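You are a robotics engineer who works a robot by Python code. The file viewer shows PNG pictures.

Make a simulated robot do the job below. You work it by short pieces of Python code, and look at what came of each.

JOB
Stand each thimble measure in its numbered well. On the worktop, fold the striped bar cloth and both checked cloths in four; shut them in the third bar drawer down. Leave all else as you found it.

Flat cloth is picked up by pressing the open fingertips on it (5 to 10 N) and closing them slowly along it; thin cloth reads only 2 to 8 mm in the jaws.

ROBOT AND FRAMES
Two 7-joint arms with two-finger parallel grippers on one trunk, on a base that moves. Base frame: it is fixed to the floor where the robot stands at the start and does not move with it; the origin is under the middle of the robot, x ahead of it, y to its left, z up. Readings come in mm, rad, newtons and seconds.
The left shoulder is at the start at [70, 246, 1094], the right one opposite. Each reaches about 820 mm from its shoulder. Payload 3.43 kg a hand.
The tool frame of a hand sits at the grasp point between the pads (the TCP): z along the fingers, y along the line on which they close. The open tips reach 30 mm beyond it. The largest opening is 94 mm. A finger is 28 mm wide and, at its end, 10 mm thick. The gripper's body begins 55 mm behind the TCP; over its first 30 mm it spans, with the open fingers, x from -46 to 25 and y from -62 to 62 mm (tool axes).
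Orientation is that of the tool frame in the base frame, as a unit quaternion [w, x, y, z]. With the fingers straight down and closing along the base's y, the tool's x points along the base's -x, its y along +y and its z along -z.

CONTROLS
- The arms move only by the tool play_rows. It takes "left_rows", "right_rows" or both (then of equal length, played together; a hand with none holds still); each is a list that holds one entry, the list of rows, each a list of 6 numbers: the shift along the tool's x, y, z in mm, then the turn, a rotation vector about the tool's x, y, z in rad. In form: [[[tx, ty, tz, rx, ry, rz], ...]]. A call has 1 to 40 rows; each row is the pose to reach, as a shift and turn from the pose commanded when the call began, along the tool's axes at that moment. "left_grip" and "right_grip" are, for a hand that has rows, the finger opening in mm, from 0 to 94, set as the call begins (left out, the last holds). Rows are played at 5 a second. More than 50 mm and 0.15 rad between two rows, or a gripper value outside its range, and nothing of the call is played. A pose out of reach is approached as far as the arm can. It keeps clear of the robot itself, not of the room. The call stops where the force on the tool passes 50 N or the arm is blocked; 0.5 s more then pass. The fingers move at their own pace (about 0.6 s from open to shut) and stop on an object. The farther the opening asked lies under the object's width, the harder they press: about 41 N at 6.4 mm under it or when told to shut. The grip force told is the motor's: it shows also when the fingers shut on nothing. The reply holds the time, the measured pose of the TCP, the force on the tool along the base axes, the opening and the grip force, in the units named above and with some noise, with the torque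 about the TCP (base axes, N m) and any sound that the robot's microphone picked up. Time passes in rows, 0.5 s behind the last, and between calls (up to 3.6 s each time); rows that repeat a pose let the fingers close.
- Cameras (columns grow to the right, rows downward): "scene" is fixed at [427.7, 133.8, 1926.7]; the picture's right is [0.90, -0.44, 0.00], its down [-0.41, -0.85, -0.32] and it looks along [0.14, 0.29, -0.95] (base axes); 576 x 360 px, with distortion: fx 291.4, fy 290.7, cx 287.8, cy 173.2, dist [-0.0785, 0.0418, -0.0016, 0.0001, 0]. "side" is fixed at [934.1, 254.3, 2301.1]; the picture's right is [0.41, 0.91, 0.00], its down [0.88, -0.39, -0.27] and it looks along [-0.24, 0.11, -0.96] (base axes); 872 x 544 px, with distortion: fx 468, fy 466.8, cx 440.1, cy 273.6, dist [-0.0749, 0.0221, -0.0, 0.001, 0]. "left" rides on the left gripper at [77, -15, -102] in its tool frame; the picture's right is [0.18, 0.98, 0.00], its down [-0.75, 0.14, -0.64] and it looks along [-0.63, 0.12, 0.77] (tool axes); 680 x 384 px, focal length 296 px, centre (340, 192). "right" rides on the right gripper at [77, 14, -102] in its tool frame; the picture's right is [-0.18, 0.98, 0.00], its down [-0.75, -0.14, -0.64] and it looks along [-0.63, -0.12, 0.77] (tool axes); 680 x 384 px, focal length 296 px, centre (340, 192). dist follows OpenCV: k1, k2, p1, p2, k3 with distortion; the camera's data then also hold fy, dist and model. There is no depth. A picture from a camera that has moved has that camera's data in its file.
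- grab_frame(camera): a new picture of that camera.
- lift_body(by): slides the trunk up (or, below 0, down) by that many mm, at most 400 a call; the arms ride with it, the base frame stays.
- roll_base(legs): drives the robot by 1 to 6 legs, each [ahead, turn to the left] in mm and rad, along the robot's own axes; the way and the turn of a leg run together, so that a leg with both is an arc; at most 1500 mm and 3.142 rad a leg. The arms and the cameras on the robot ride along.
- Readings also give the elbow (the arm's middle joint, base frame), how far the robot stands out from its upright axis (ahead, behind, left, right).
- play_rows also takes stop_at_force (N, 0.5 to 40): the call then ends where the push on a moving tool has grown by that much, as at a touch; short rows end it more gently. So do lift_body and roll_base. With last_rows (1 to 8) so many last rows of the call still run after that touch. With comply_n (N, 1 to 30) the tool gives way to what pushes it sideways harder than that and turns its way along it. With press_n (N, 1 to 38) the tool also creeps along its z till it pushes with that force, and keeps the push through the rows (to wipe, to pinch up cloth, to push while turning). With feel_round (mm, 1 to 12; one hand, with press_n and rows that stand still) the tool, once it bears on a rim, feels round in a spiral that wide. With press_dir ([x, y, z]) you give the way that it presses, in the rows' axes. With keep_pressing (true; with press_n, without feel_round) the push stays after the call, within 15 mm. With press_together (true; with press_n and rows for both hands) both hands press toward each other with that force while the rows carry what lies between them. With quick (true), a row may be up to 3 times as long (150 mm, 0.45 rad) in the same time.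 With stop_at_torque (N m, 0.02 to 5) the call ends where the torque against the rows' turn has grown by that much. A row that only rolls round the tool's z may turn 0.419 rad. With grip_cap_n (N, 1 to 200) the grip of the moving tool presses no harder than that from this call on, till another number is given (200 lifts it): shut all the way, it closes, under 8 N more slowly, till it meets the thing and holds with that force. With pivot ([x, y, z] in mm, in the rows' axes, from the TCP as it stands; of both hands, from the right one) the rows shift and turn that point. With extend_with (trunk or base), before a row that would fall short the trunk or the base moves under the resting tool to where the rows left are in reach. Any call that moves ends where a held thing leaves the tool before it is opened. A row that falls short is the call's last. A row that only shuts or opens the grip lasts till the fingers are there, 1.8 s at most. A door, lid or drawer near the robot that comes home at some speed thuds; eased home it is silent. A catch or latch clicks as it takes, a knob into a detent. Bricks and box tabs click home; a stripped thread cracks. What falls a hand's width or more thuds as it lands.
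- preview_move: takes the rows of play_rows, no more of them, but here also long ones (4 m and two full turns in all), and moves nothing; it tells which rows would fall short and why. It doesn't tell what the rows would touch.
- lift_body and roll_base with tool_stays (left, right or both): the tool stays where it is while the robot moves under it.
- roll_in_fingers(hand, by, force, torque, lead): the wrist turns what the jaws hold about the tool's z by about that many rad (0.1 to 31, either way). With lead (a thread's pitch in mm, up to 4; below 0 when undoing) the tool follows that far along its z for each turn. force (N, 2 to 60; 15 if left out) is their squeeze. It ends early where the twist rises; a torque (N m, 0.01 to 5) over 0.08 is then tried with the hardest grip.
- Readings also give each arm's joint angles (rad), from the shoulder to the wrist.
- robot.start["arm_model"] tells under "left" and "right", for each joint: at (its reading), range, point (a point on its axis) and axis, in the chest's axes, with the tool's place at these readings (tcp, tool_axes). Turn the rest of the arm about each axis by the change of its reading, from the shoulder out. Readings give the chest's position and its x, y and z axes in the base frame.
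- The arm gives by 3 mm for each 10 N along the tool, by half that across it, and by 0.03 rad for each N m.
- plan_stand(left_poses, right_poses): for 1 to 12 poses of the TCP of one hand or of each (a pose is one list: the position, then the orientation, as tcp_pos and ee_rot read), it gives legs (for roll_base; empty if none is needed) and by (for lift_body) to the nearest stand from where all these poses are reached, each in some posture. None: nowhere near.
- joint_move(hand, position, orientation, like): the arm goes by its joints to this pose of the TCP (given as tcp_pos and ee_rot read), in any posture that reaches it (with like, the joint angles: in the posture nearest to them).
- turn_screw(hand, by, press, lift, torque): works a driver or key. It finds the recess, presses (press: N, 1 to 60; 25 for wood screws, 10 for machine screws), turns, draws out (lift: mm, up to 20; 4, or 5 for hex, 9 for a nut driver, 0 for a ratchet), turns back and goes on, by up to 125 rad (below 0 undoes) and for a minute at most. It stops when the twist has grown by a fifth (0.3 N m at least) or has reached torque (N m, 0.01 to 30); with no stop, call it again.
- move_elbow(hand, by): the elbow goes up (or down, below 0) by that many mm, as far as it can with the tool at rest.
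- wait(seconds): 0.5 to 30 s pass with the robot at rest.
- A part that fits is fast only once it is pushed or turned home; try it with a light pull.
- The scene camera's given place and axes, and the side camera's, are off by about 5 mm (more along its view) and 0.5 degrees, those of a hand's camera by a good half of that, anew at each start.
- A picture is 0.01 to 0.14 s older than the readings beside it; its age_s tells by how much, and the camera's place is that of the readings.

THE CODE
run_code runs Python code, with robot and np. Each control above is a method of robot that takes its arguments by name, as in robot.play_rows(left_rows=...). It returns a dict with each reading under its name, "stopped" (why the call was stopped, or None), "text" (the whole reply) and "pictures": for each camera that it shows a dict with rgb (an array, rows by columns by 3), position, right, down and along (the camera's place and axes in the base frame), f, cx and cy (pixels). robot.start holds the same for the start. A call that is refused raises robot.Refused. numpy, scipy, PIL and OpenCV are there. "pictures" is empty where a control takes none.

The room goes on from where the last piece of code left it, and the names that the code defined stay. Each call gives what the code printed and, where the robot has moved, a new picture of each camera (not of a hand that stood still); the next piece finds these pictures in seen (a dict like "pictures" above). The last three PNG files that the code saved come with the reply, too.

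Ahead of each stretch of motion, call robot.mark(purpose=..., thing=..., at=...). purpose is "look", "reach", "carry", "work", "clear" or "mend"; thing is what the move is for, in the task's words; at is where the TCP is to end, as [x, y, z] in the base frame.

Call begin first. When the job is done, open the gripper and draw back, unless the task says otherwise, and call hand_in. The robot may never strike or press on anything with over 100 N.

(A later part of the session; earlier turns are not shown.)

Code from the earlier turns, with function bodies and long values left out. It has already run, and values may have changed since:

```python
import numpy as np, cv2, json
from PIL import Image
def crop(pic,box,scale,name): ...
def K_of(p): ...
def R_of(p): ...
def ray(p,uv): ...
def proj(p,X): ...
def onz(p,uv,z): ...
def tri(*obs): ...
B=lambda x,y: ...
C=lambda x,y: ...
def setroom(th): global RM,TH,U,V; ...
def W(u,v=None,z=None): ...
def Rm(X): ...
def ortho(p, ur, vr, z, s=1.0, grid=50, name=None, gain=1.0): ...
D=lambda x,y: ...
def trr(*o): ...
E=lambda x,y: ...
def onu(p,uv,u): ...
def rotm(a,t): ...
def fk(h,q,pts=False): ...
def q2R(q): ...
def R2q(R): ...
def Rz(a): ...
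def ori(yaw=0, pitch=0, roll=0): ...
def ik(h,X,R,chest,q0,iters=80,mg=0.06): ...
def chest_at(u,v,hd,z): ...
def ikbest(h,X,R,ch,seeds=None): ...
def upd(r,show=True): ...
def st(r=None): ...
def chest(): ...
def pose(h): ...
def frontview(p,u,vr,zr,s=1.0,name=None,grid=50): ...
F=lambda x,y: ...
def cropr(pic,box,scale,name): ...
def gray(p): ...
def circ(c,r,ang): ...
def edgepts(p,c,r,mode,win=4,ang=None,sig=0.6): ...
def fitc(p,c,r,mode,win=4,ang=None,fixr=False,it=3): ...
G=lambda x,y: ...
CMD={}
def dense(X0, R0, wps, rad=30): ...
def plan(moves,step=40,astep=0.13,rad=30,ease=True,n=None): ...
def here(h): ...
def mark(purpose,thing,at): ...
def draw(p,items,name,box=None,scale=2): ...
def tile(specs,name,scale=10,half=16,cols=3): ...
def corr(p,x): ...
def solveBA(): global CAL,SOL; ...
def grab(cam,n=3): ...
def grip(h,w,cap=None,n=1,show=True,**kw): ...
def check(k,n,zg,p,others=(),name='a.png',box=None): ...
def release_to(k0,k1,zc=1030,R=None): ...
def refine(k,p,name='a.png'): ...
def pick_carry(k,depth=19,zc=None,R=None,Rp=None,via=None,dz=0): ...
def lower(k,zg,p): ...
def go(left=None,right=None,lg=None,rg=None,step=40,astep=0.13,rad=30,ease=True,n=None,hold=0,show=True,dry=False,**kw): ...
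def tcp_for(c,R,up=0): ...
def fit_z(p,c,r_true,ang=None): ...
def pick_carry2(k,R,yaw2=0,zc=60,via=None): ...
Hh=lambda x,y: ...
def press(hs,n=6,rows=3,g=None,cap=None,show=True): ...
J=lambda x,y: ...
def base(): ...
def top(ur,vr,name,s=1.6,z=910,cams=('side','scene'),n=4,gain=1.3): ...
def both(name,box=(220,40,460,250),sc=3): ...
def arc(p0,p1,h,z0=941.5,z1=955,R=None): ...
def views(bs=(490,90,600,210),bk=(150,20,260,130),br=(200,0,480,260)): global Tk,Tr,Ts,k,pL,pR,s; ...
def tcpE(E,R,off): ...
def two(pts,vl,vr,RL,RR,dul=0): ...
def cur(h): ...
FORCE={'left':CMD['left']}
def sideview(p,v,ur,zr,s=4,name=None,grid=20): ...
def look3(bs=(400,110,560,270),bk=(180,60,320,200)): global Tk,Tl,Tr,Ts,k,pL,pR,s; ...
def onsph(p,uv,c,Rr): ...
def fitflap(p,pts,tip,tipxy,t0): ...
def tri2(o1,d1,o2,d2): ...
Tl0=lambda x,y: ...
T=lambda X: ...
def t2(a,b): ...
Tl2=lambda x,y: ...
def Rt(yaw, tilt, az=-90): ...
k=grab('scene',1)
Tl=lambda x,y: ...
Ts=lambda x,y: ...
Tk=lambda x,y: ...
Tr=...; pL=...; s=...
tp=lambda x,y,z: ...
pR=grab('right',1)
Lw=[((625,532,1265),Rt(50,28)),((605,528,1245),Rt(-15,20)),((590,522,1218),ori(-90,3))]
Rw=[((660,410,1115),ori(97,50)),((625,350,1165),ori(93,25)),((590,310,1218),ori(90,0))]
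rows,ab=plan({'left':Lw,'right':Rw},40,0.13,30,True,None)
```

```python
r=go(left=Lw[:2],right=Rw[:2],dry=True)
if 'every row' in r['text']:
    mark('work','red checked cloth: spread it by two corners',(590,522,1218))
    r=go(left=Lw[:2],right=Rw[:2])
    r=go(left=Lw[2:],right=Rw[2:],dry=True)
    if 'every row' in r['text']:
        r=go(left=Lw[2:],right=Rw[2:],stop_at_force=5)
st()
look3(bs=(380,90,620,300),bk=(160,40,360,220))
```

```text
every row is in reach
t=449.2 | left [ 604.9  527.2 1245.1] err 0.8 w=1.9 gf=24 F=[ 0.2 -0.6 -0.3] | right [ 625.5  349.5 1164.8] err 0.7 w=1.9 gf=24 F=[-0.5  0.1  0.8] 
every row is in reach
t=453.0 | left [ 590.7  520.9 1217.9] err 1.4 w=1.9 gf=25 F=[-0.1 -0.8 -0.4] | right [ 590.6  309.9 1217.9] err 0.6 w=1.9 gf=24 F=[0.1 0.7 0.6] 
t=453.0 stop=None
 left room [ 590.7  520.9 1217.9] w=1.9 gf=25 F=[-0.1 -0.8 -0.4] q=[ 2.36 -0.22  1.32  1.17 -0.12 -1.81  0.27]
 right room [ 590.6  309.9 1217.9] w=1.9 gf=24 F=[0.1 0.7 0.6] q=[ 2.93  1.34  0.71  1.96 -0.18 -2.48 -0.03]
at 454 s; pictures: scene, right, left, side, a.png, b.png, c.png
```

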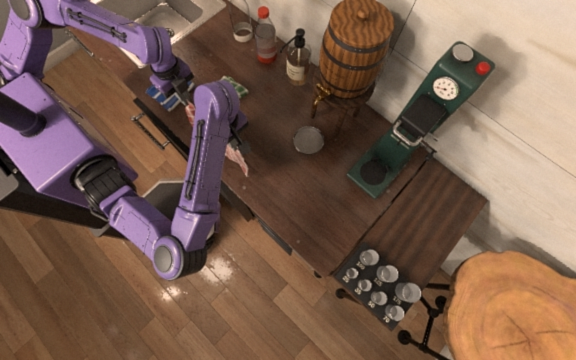

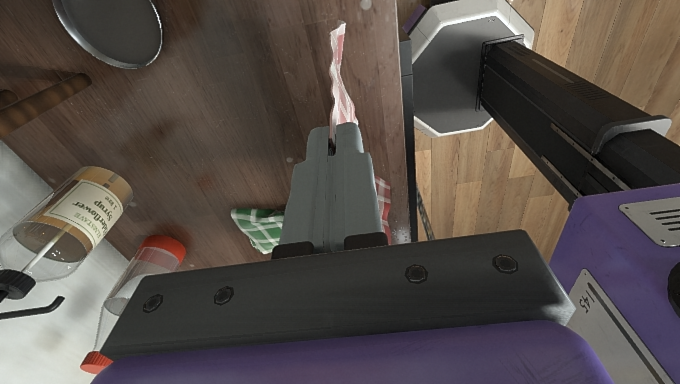

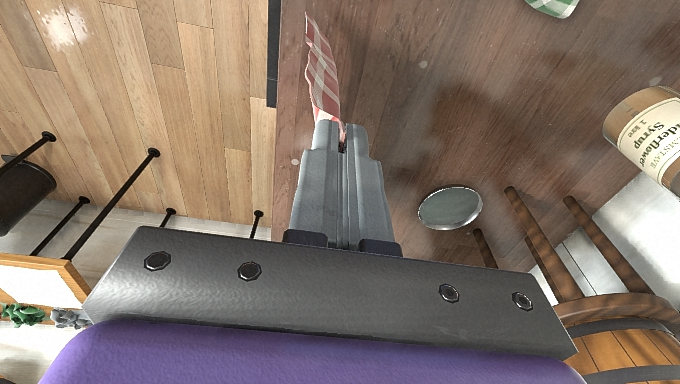

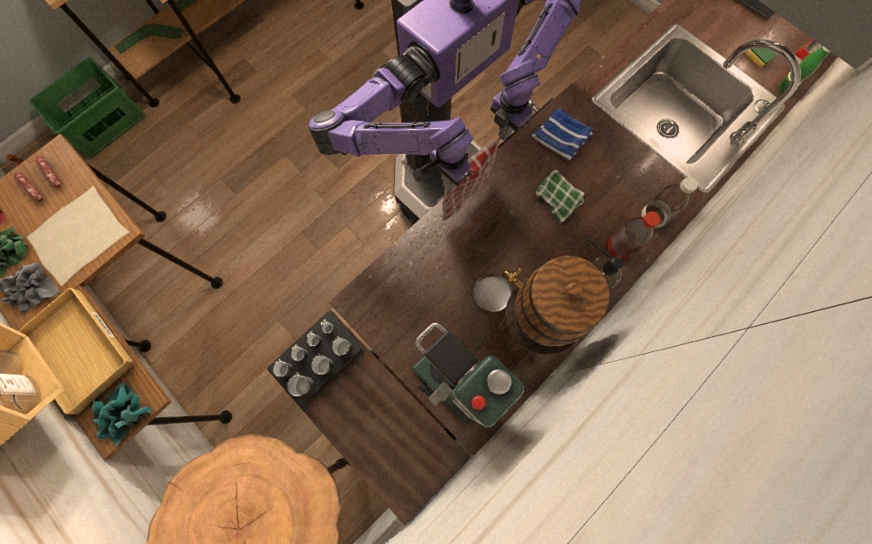

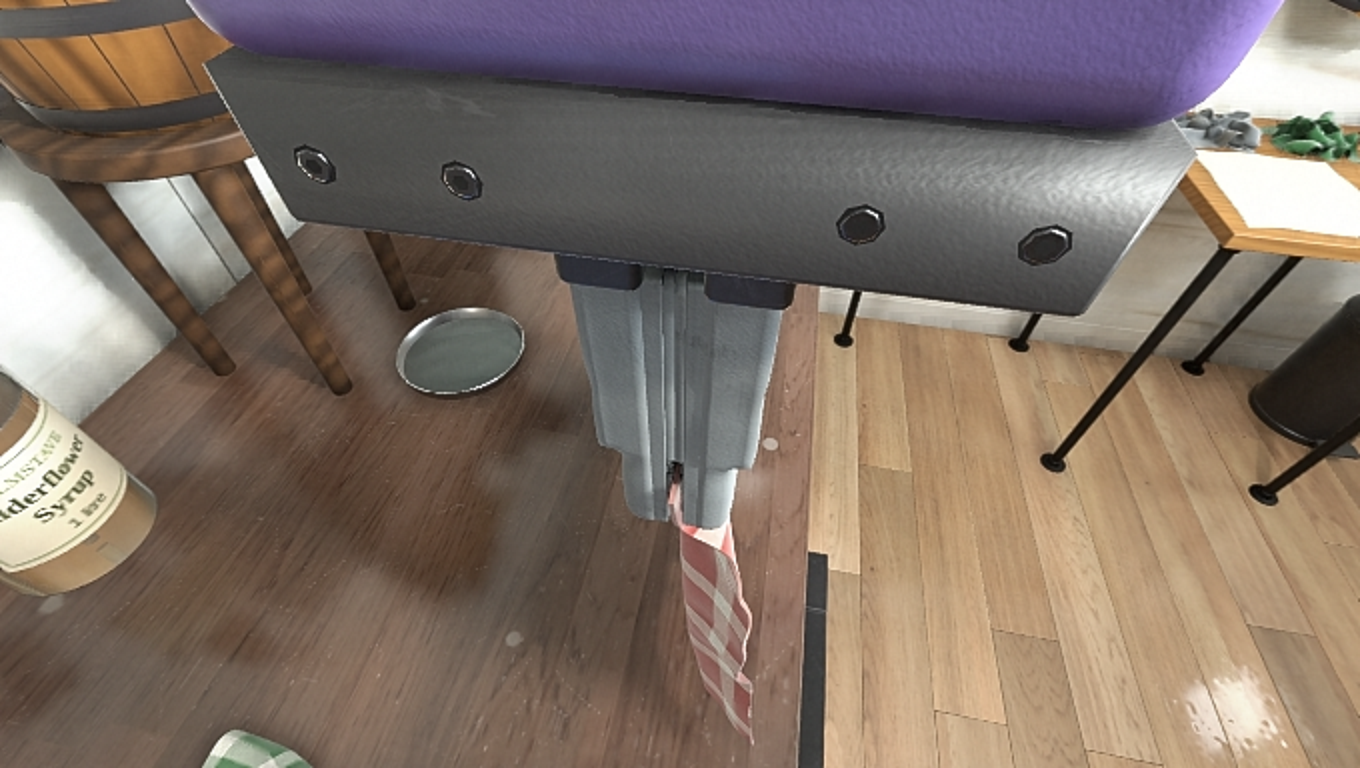

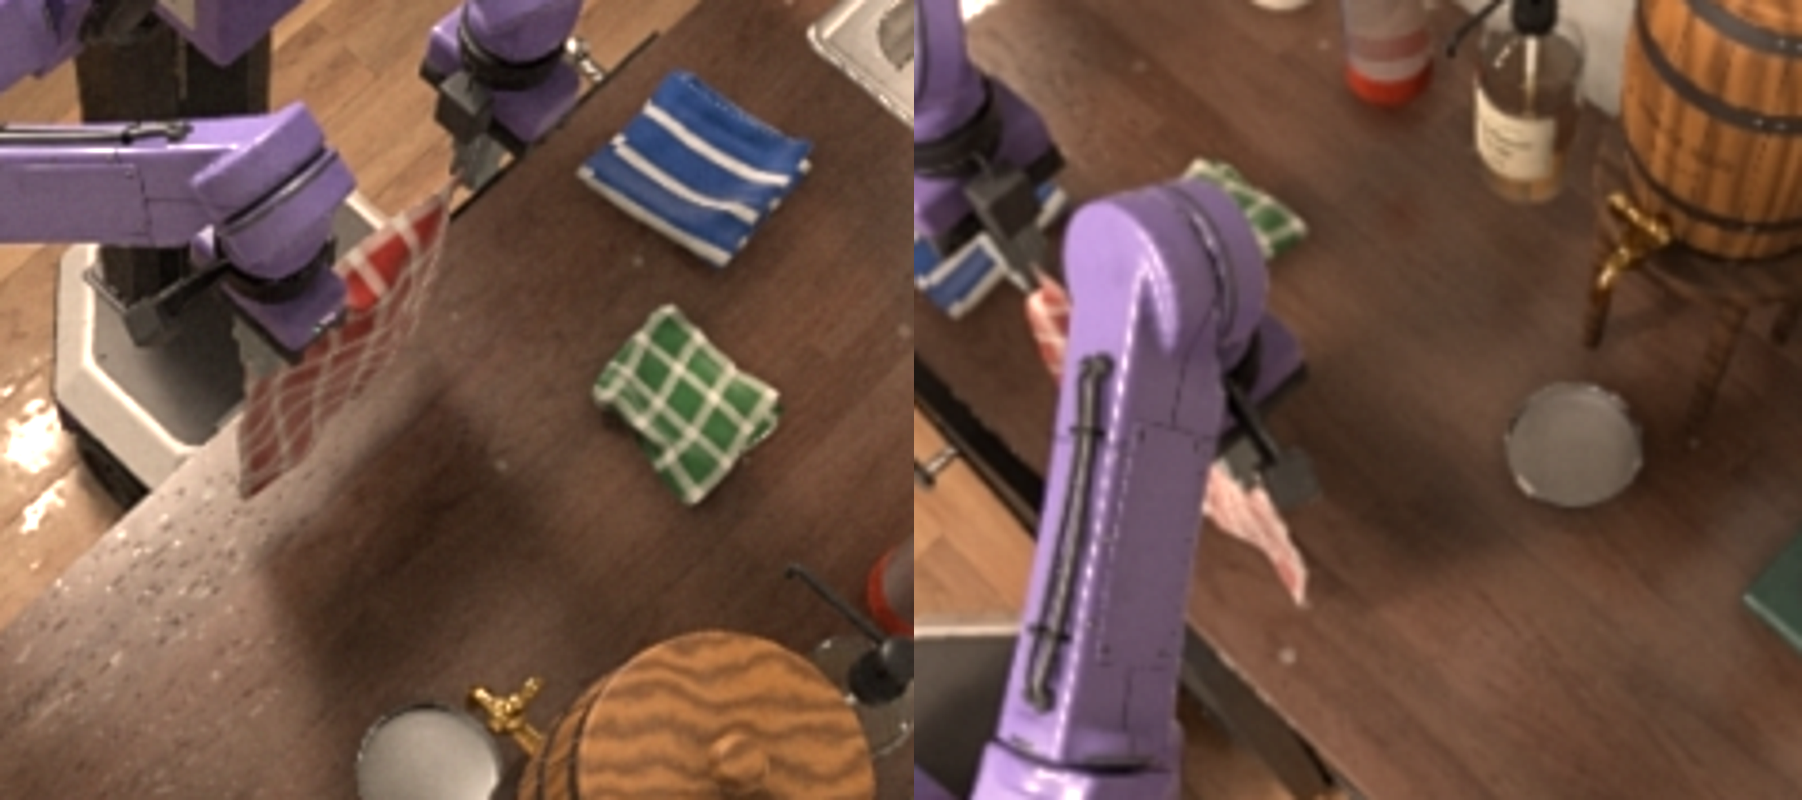

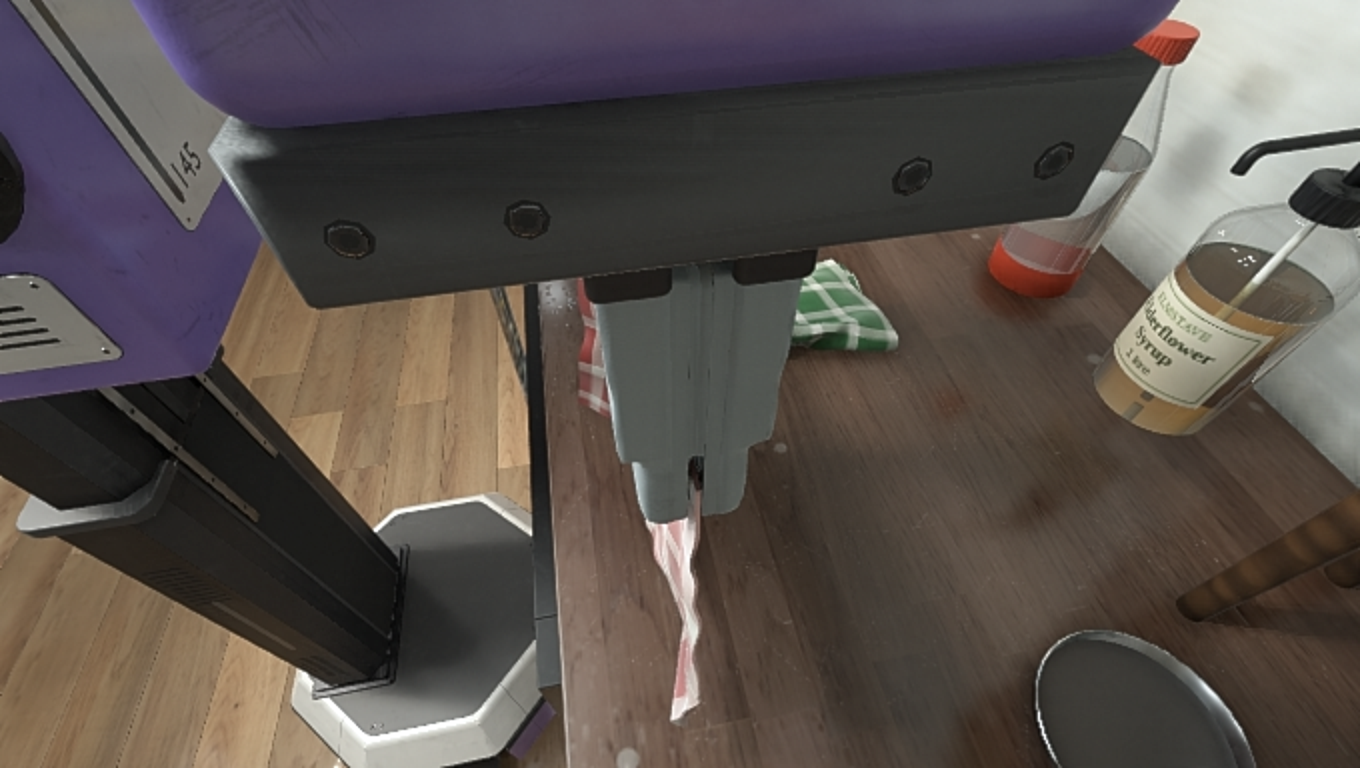

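```python
print('BR',trr((s,Ts(243,497)),(k,Tk(1303,603)),(pR,Tr(673,718))))
print('BL',trr((pL,Tl(752,742)),(pR,Tr(580,405))))
s2=grab('side',6)
frontview(s2,590,(230,600),(900,1260),2.2,'a.png')
crop(s2,(425,125,525,235),8,'b.png')
```

```text
BR (array([585.6, 298.6, 948.6]), [2.7, 2.9, 3.7])
BL (array([549.6, 522.3, 956.4]), [0.5, 0.5])
at 454 s; pictures: a.png, b.png
```

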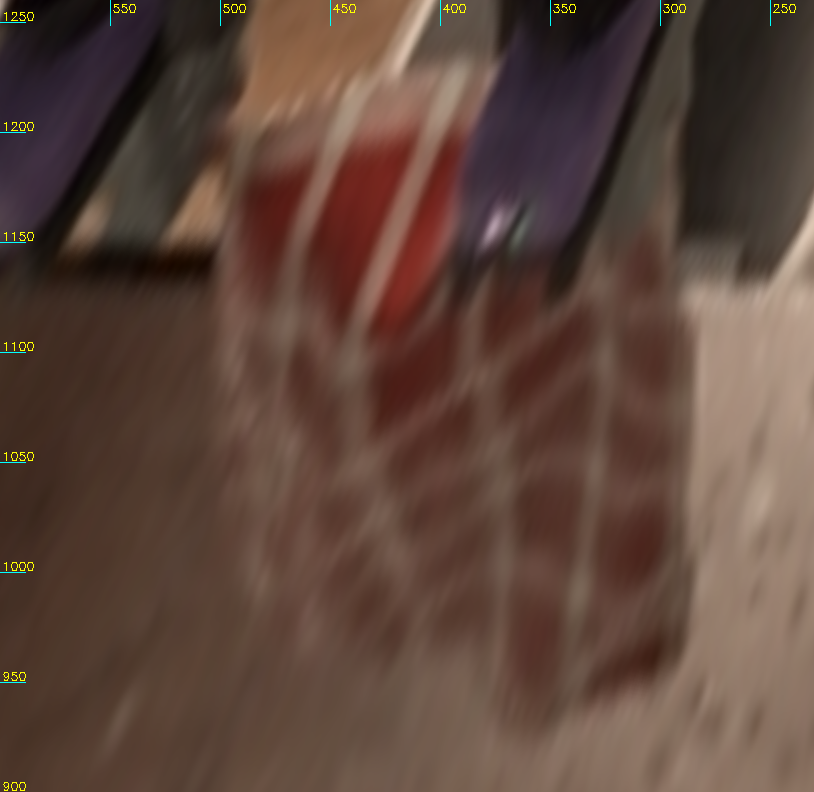

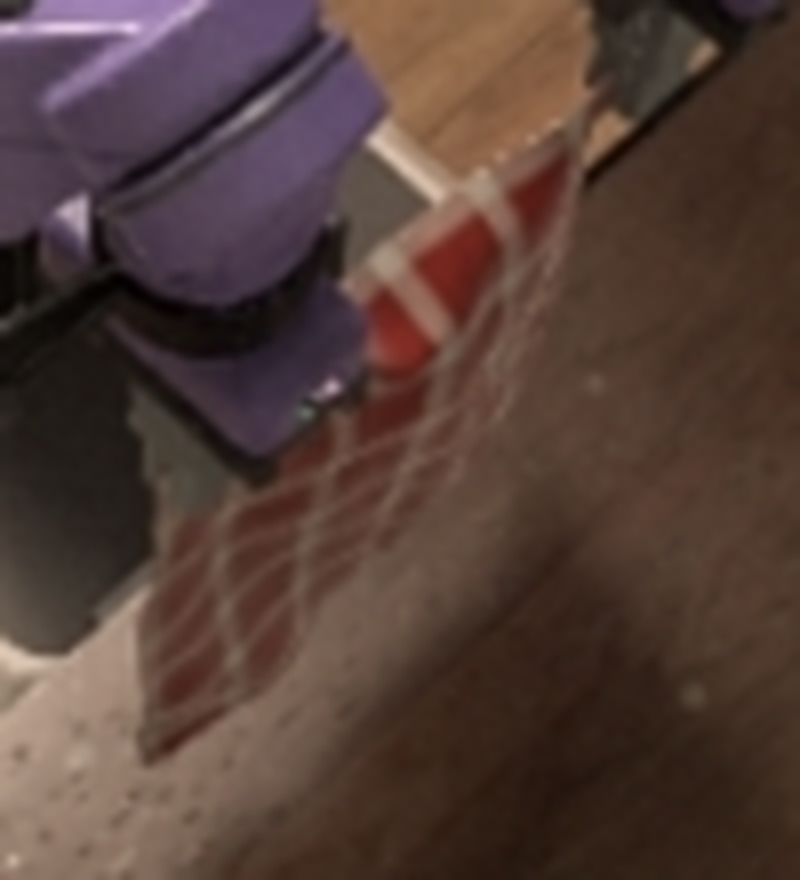

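```python
mark('work','red checked cloth: pull the held edge straight',(580,292,1200))
r=go(left=[((580,524,1200),ori(-90,3))],right=[((580,293,1200),ori(90,0))],step=6,stop_at_force=3)
look3(bs=(400,110,560,270),bk=(160,40,360,220))
```

```text
t=455.7 | left [ 580.7  522.5 1199.8] err 1.6 w=1.9 gf=24 F=[-0.2 -2.2 -0.4] | right [ 580.4  293.8 1199.8] err 0.9 w=1.9 gf=25 F=[0.1 1.2 0.4]
at 456 s; pictures: scene, right, left, side, a.png, b.png, c.png
```

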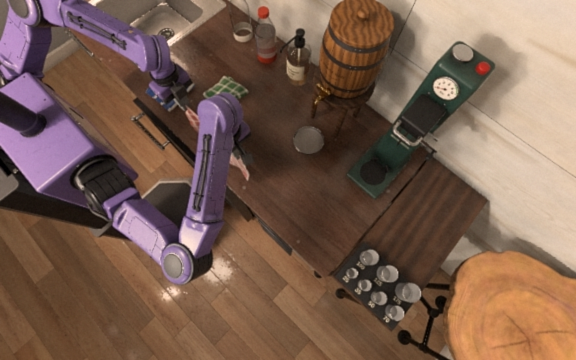

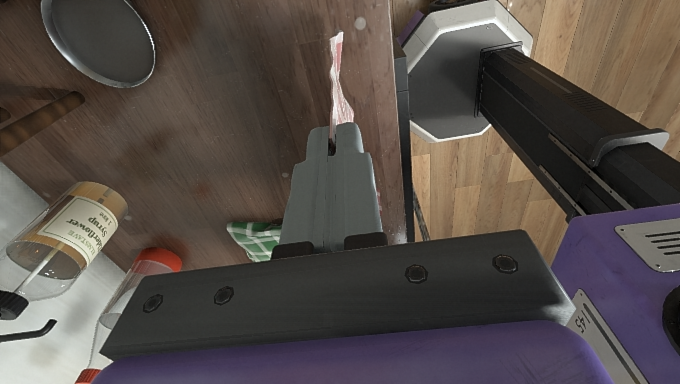

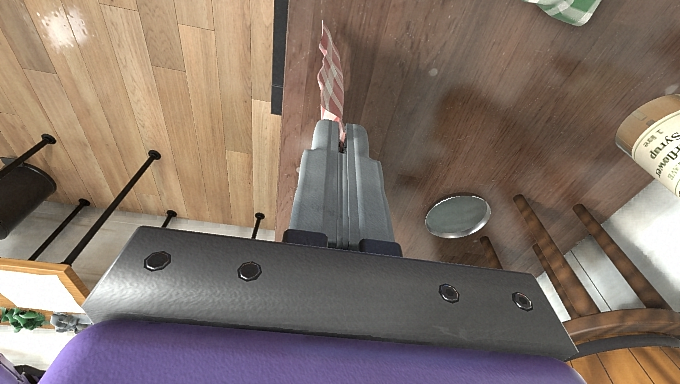

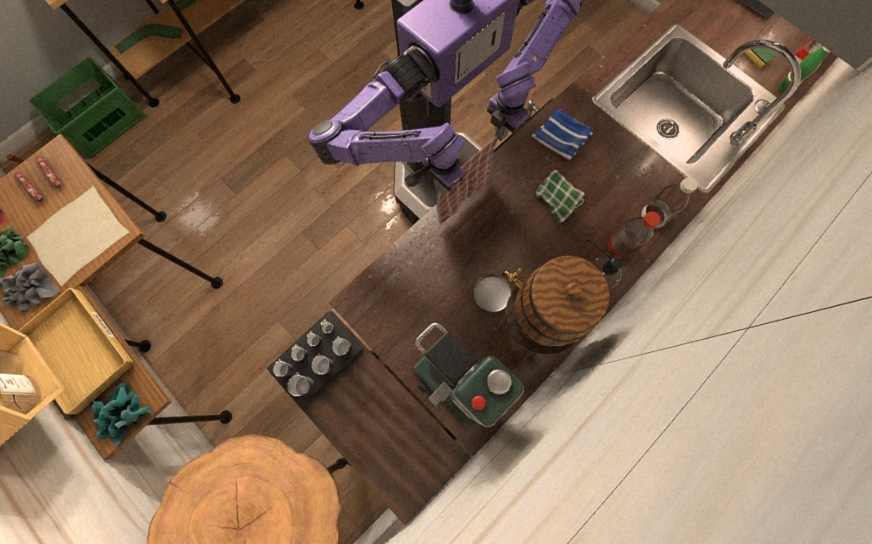

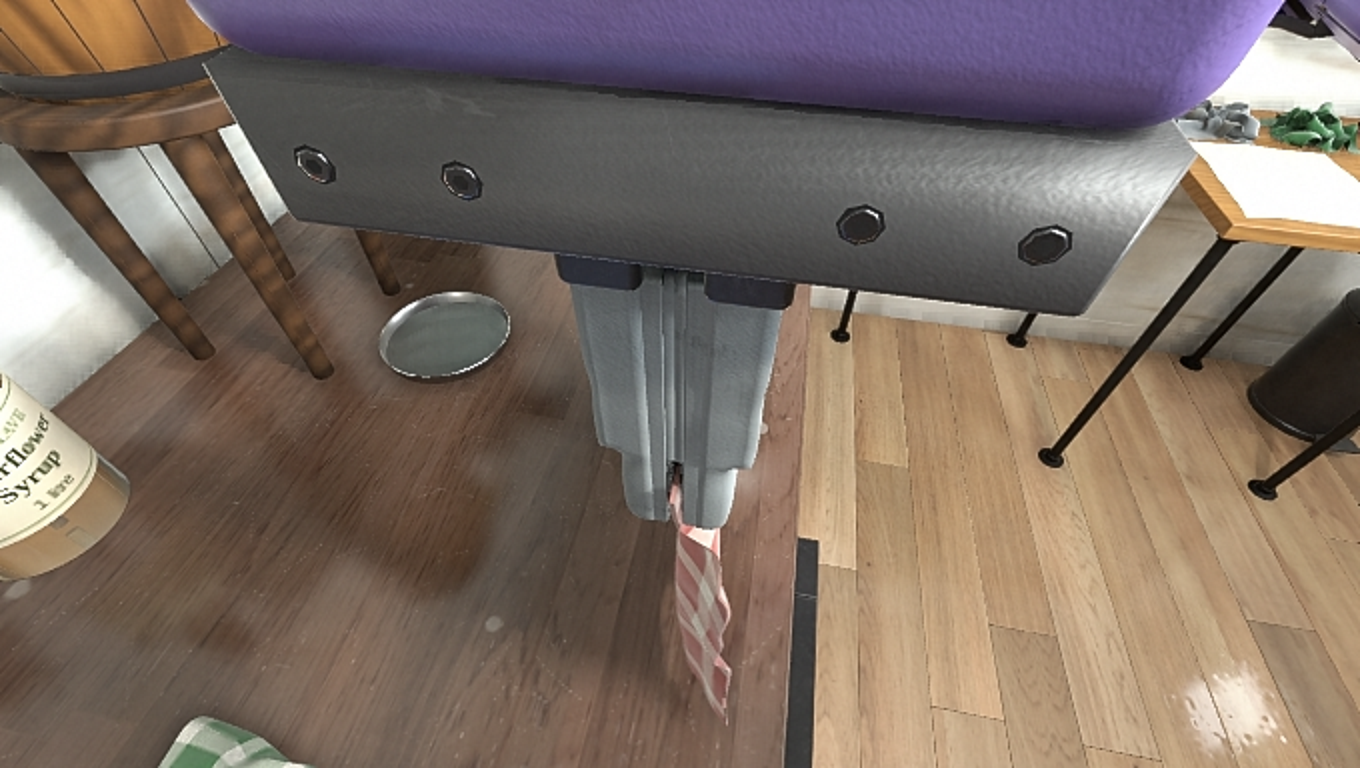

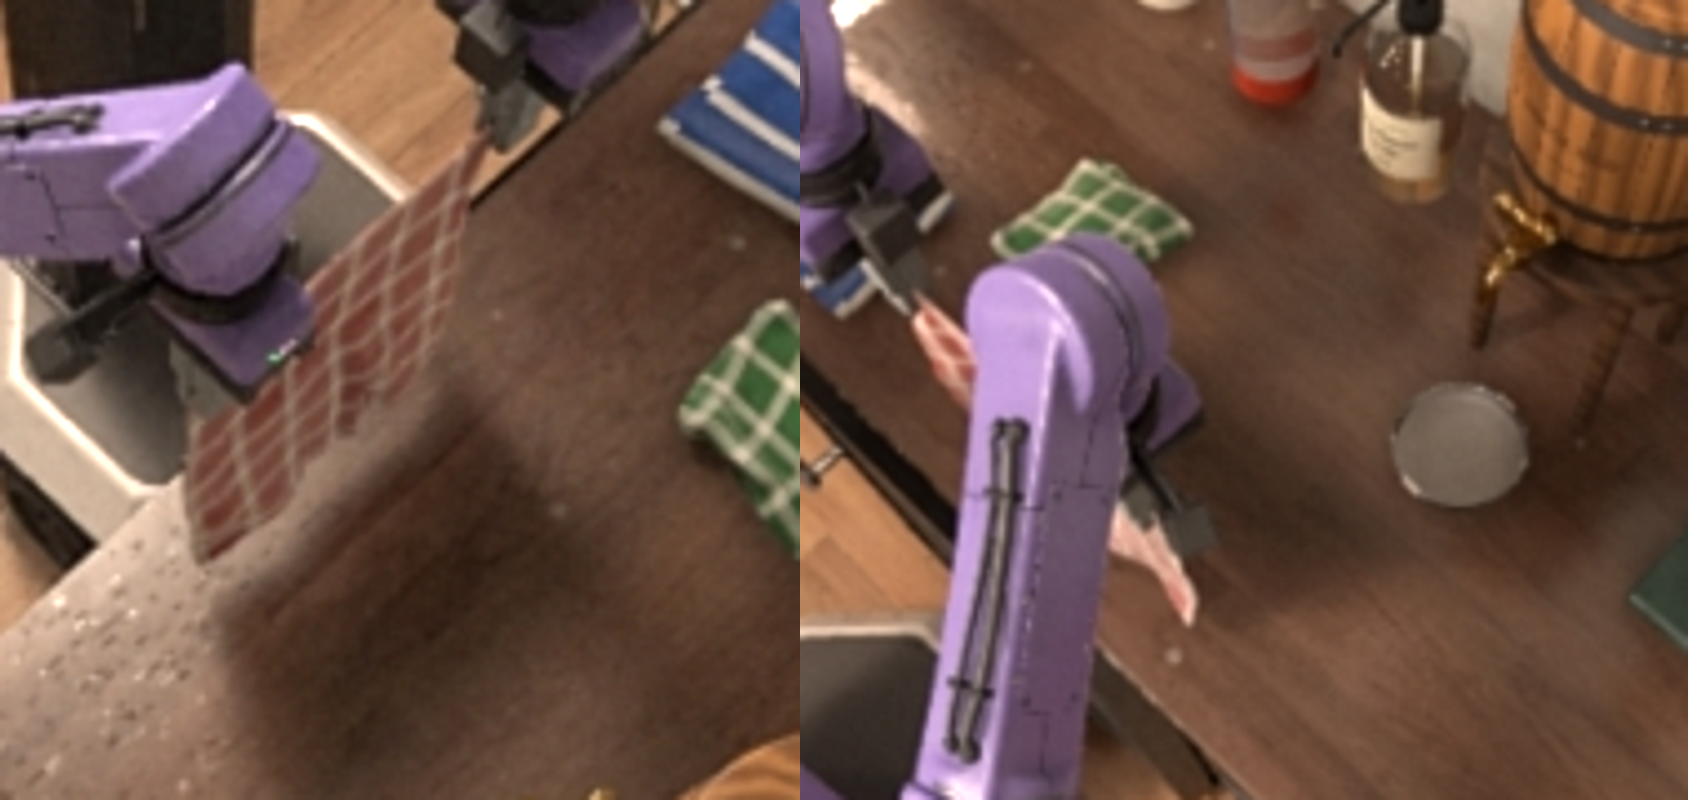

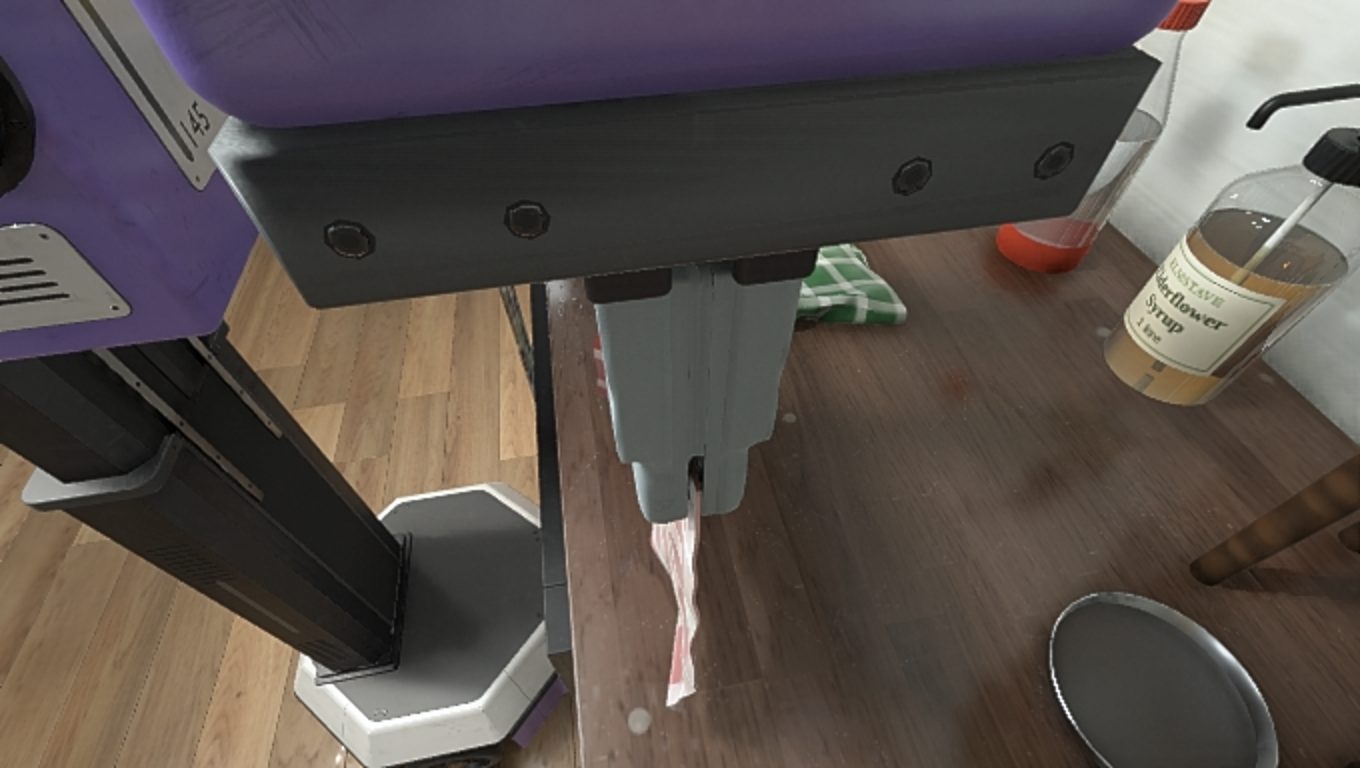

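```python
st()
prof=[(582,1188),(597,1166),(657,1108),(716,1054)]
Lw=[((u,523,z),ori(-90,p)) for (u,z),p in zip(prof,(3,4,6,8))]
Rw=[((u,295,z),ori(90,0)) for (u,z) in prof]
r=go(left=Lw,right=Rw,step=14,dry=True)
if 'every row' in r['text'] and abs(here('left')[2]-1200)<3:
    mark('work','red checked cloth: lay its lower half on the worktop',(716,295,1054))
    r=go(left=Lw,right=Rw,step=14)
    look3(bs=(400,110,560,270),bk=(160,40,360,220))
```

```text
t=455.7 stop=None
 left room [ 580.7  522.5 1199.8] w=1.9 gf=24 F=[-0.2 -2.2 -0.4] q=[ 2.36 -0.2   1.31  1.25 -0.16 -1.73  0.26]
 right room [ 580.4  293.8 1199.8] w=1.9 gf=25 F=[0.1 1.2 0.4] q=[ 2.74  1.47  0.92  2.   -0.14 -2.66  0.1 ]
every row is in reach
t=460.0 | left [ 715.8  522.7 1053.8] err 0.4 w=1.9 gf=25 F=[-0.6 -1.2 -0.1] | right [ 715.6  295.2 1054. ] err 0.4 w=1.9 gf=25 F=[-0.5  0.8  1.4]
at 460 s; pictures: scene, right, left, side, a.png, b.png, c.png
```

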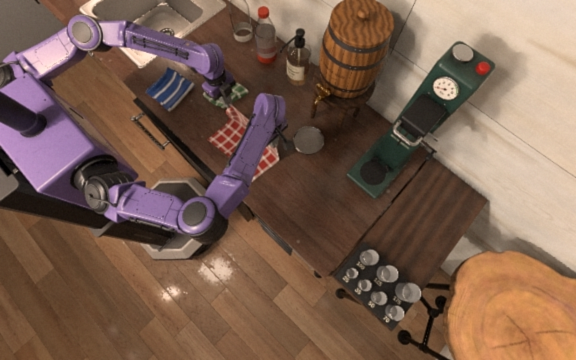

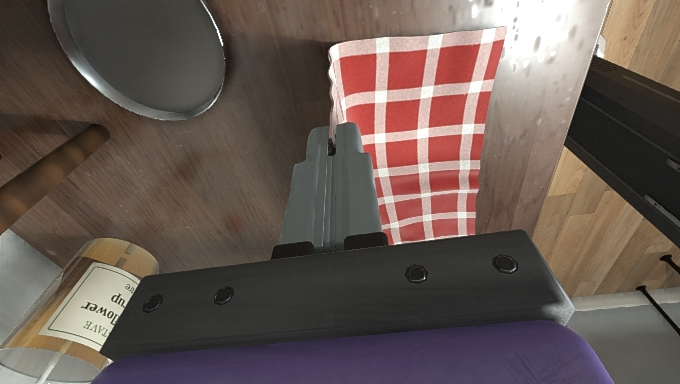

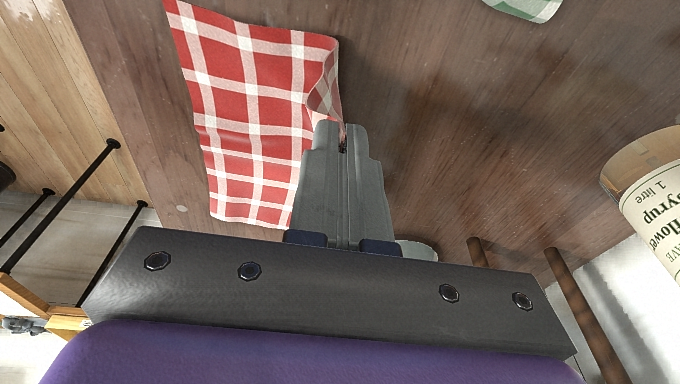

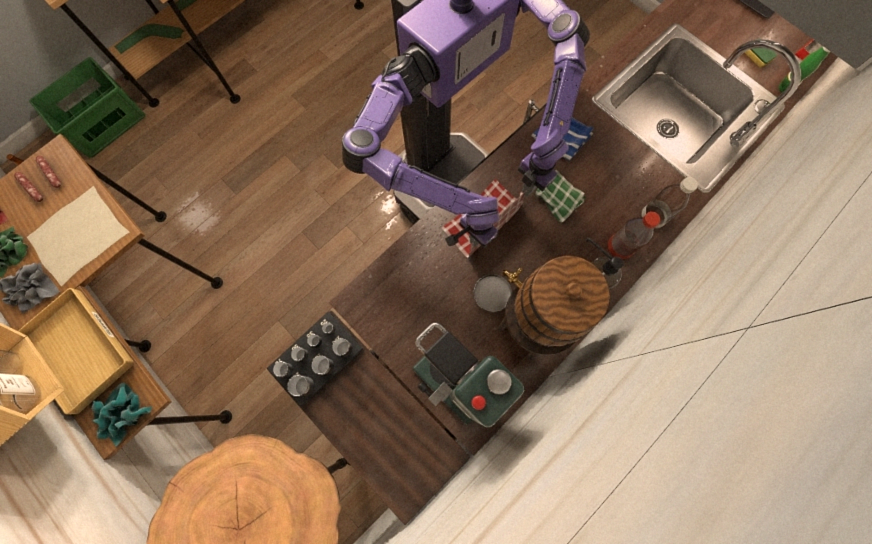

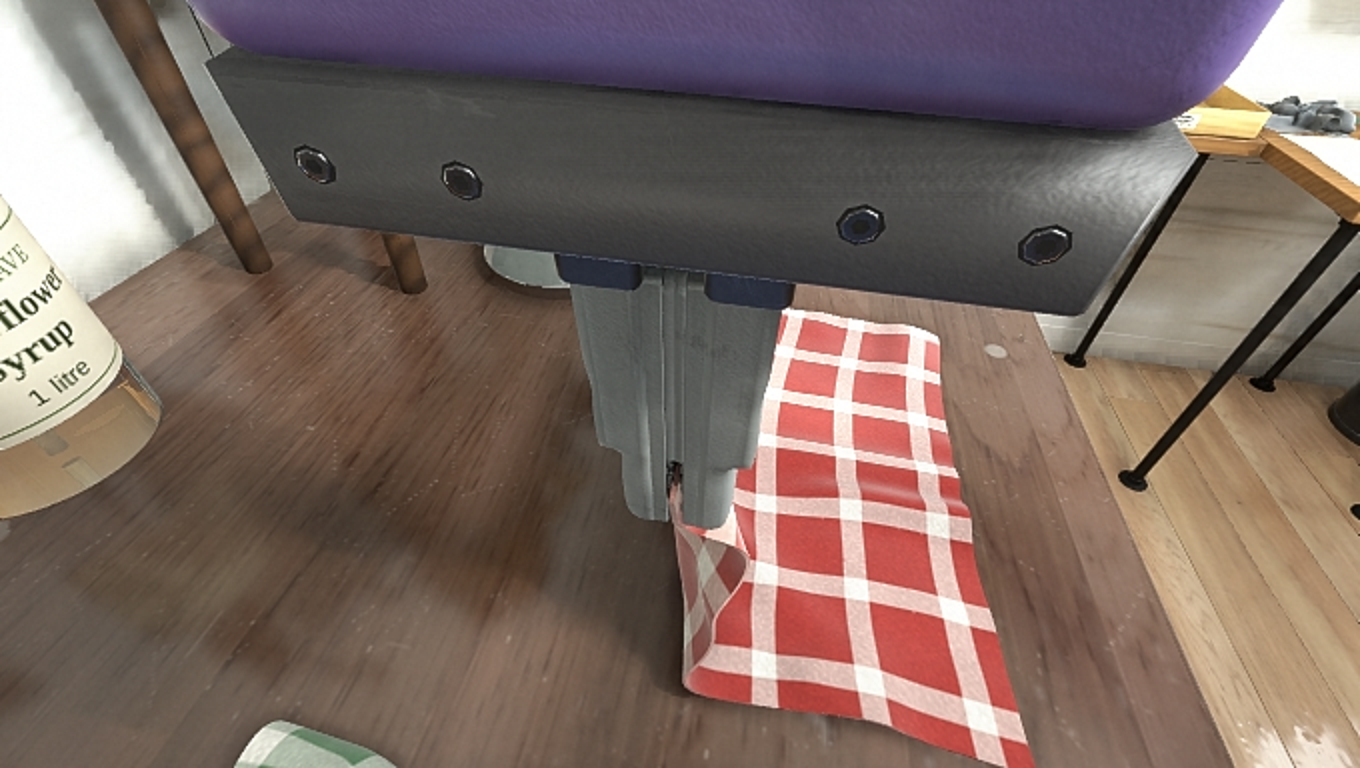

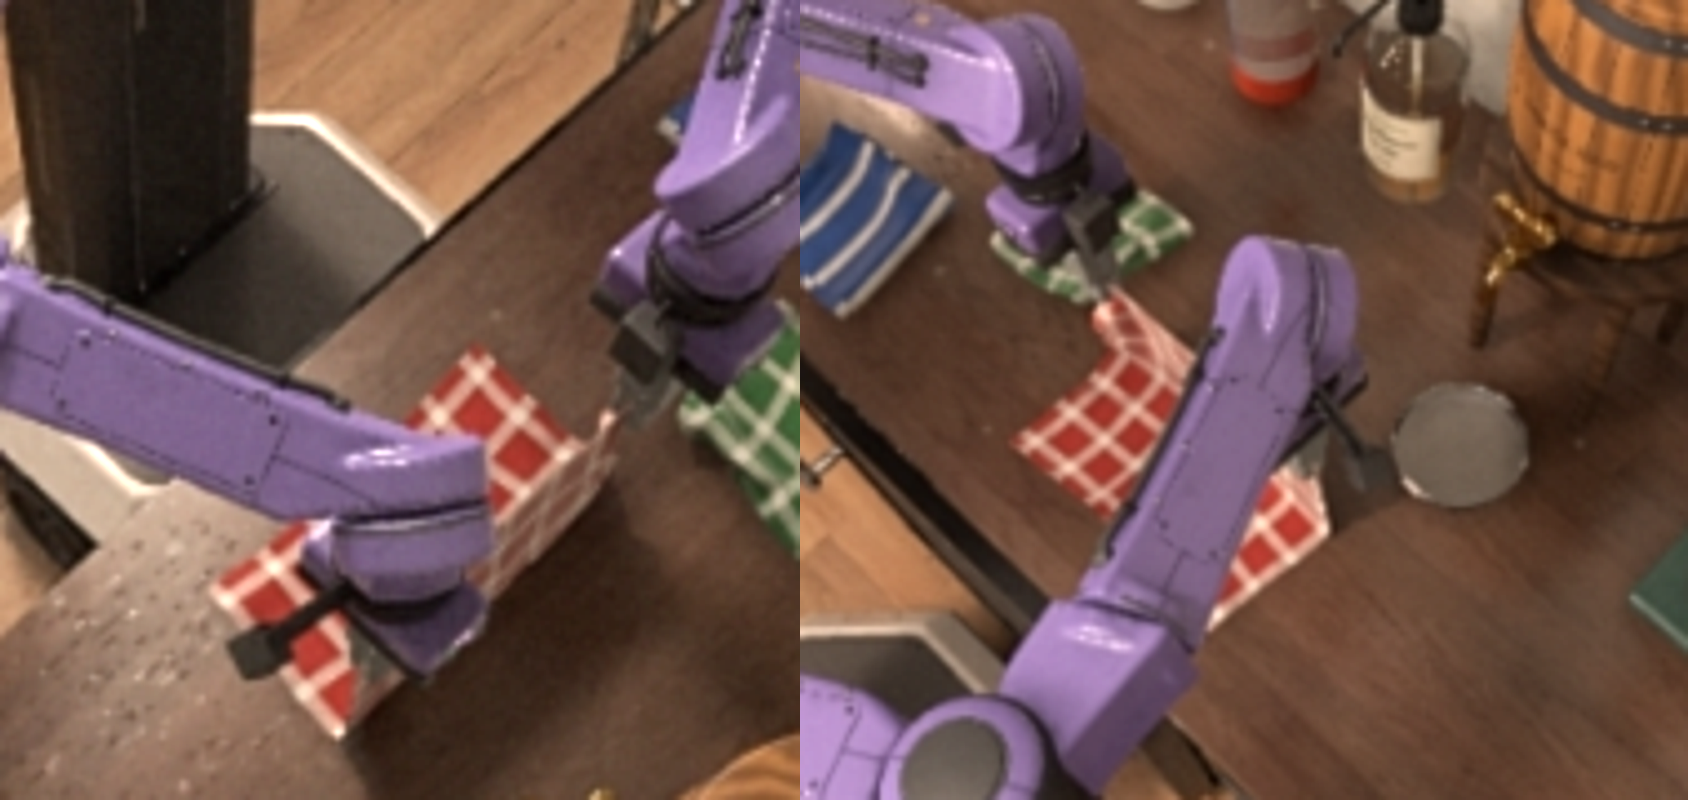

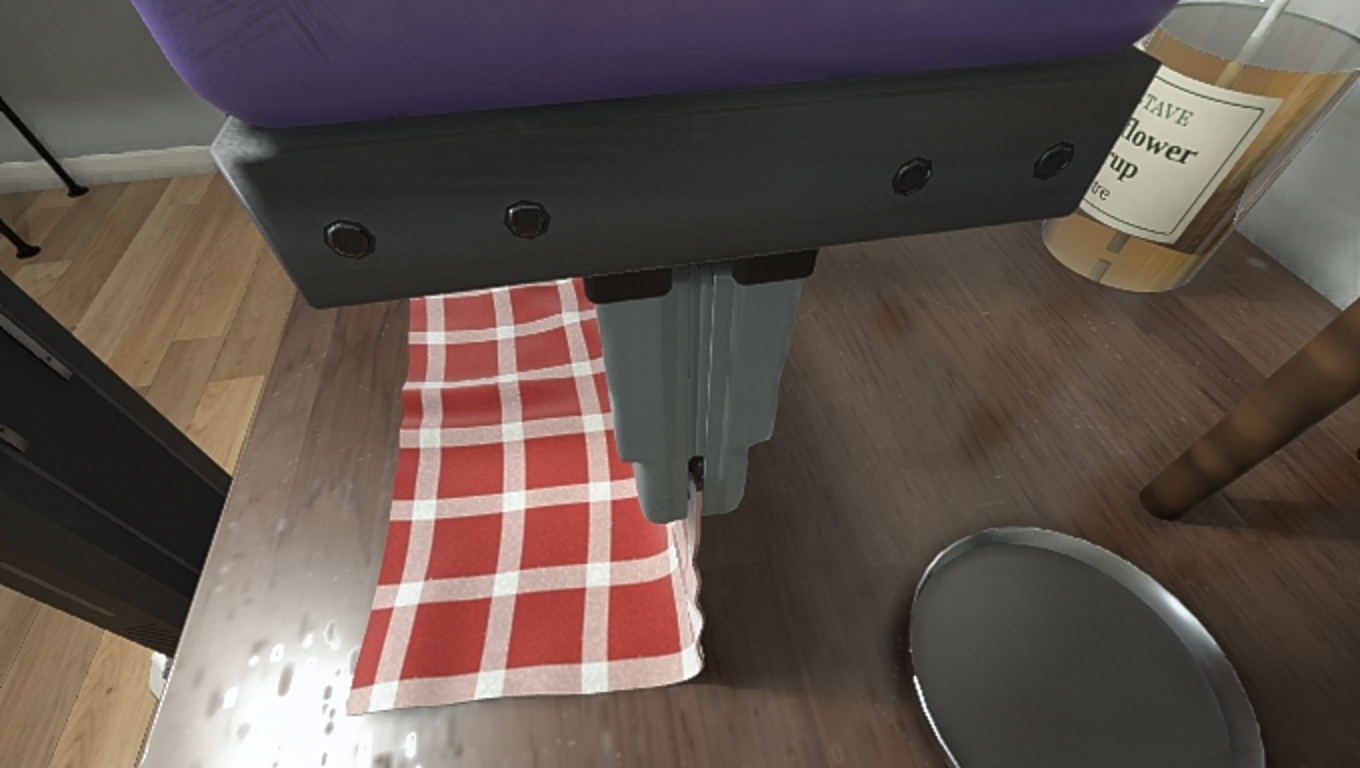

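```python
for n,p,uv in [('R near corner',pR,Tr(347,715)),('R bend',pR,Tr(700,672)),('R mid edge',pR,Tr(400,440)),('R far corner',pR,Tr(411,298)),('L near corner',pL,Tl(1034,775)),('L bend',pL,Tl(686,690)),('L mid',pL,Tl(970,520)),('L far corner',pL,Tl(940,335)),('s L',s,Ts(477,345)),('s R',s,Ts(208,587)),('k L',k,Tk(1010,442))]:
    print(n,Rm(onz(p,uv,909)))
Image.fromarray(np.hstack([ortho(q,(520,780),(240,600),909,2.2,50,None,1.0) for q in (pL,pR)])).save('a.png')
```

```text
R near corner [588.6 285.1 909. ]
R bend [718.6 275.  909. ]
R mid edge [594.3 407.7 909. ]
R far corner [589.4 515.4 909. ]
L near corner [588.8 529.6 909. ]
L bend [710.3 525.7 909. ]
L mid [592.5 425.  909. ]
L far corner [587.  278.1 909. ]
s L [589.4 531.  909. ]
s R [587.5 285.8 909. ]
k L [588.4 532.  909. ]
at 460 s; pictures: a.png
```

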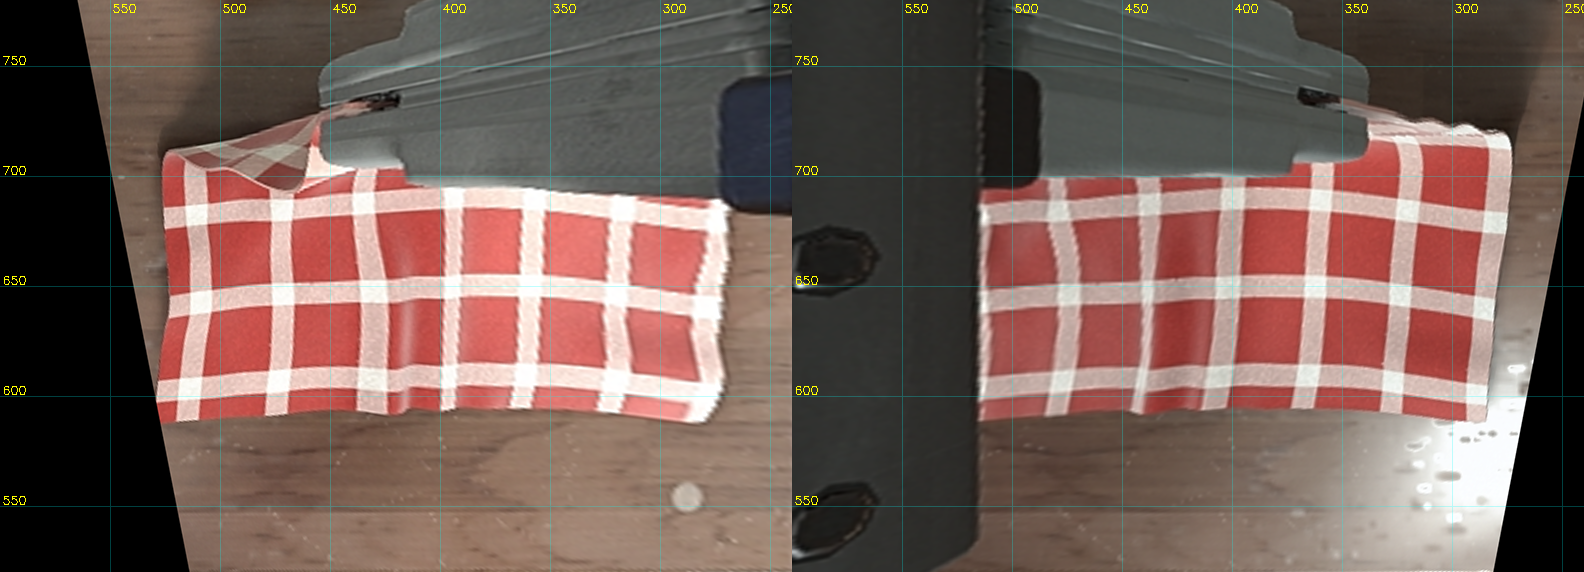

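```python
u0,u1=716,617
prof=[(u0+(u1-u0)*t,z) for t,z in ((0.15,1048),(0.48,1028),(0.82,990),(1,953))]
Lw=[((u,v,z),ori(-90,p)) for (u,z),p,v in zip(prof,(8,7,6,5),(523,522,521,521))]
Rw=[((u,v,z),ori(90,0)) for (u,z),v in zip(prof,(295,295,294.5,294.5))]
r=go(left=Lw,right=Rw,step=14,dry=True)
if 'every row' in r['text']:
    mark('work','red checked cloth: first fold',(u1,294.5,953))
    r=go(left=Lw,right=Rw,step=14)
    look3(bs=(400,110,560,270),bk=(160,40,360,220))
```

```text
every row is in reach
t=463.2 | left [616.6 520.4 952.6] err 0.8 w=1.9 gf=24 F=[ 0.3 -1.   0. ] | right [616.5 294.6 952.9] err 0.5 w=1.9 gf=25 F=[-0.2  0.2  1.1]
at 463 s; pictures: scene, right, left, side, a.png, b.png, c.png
```

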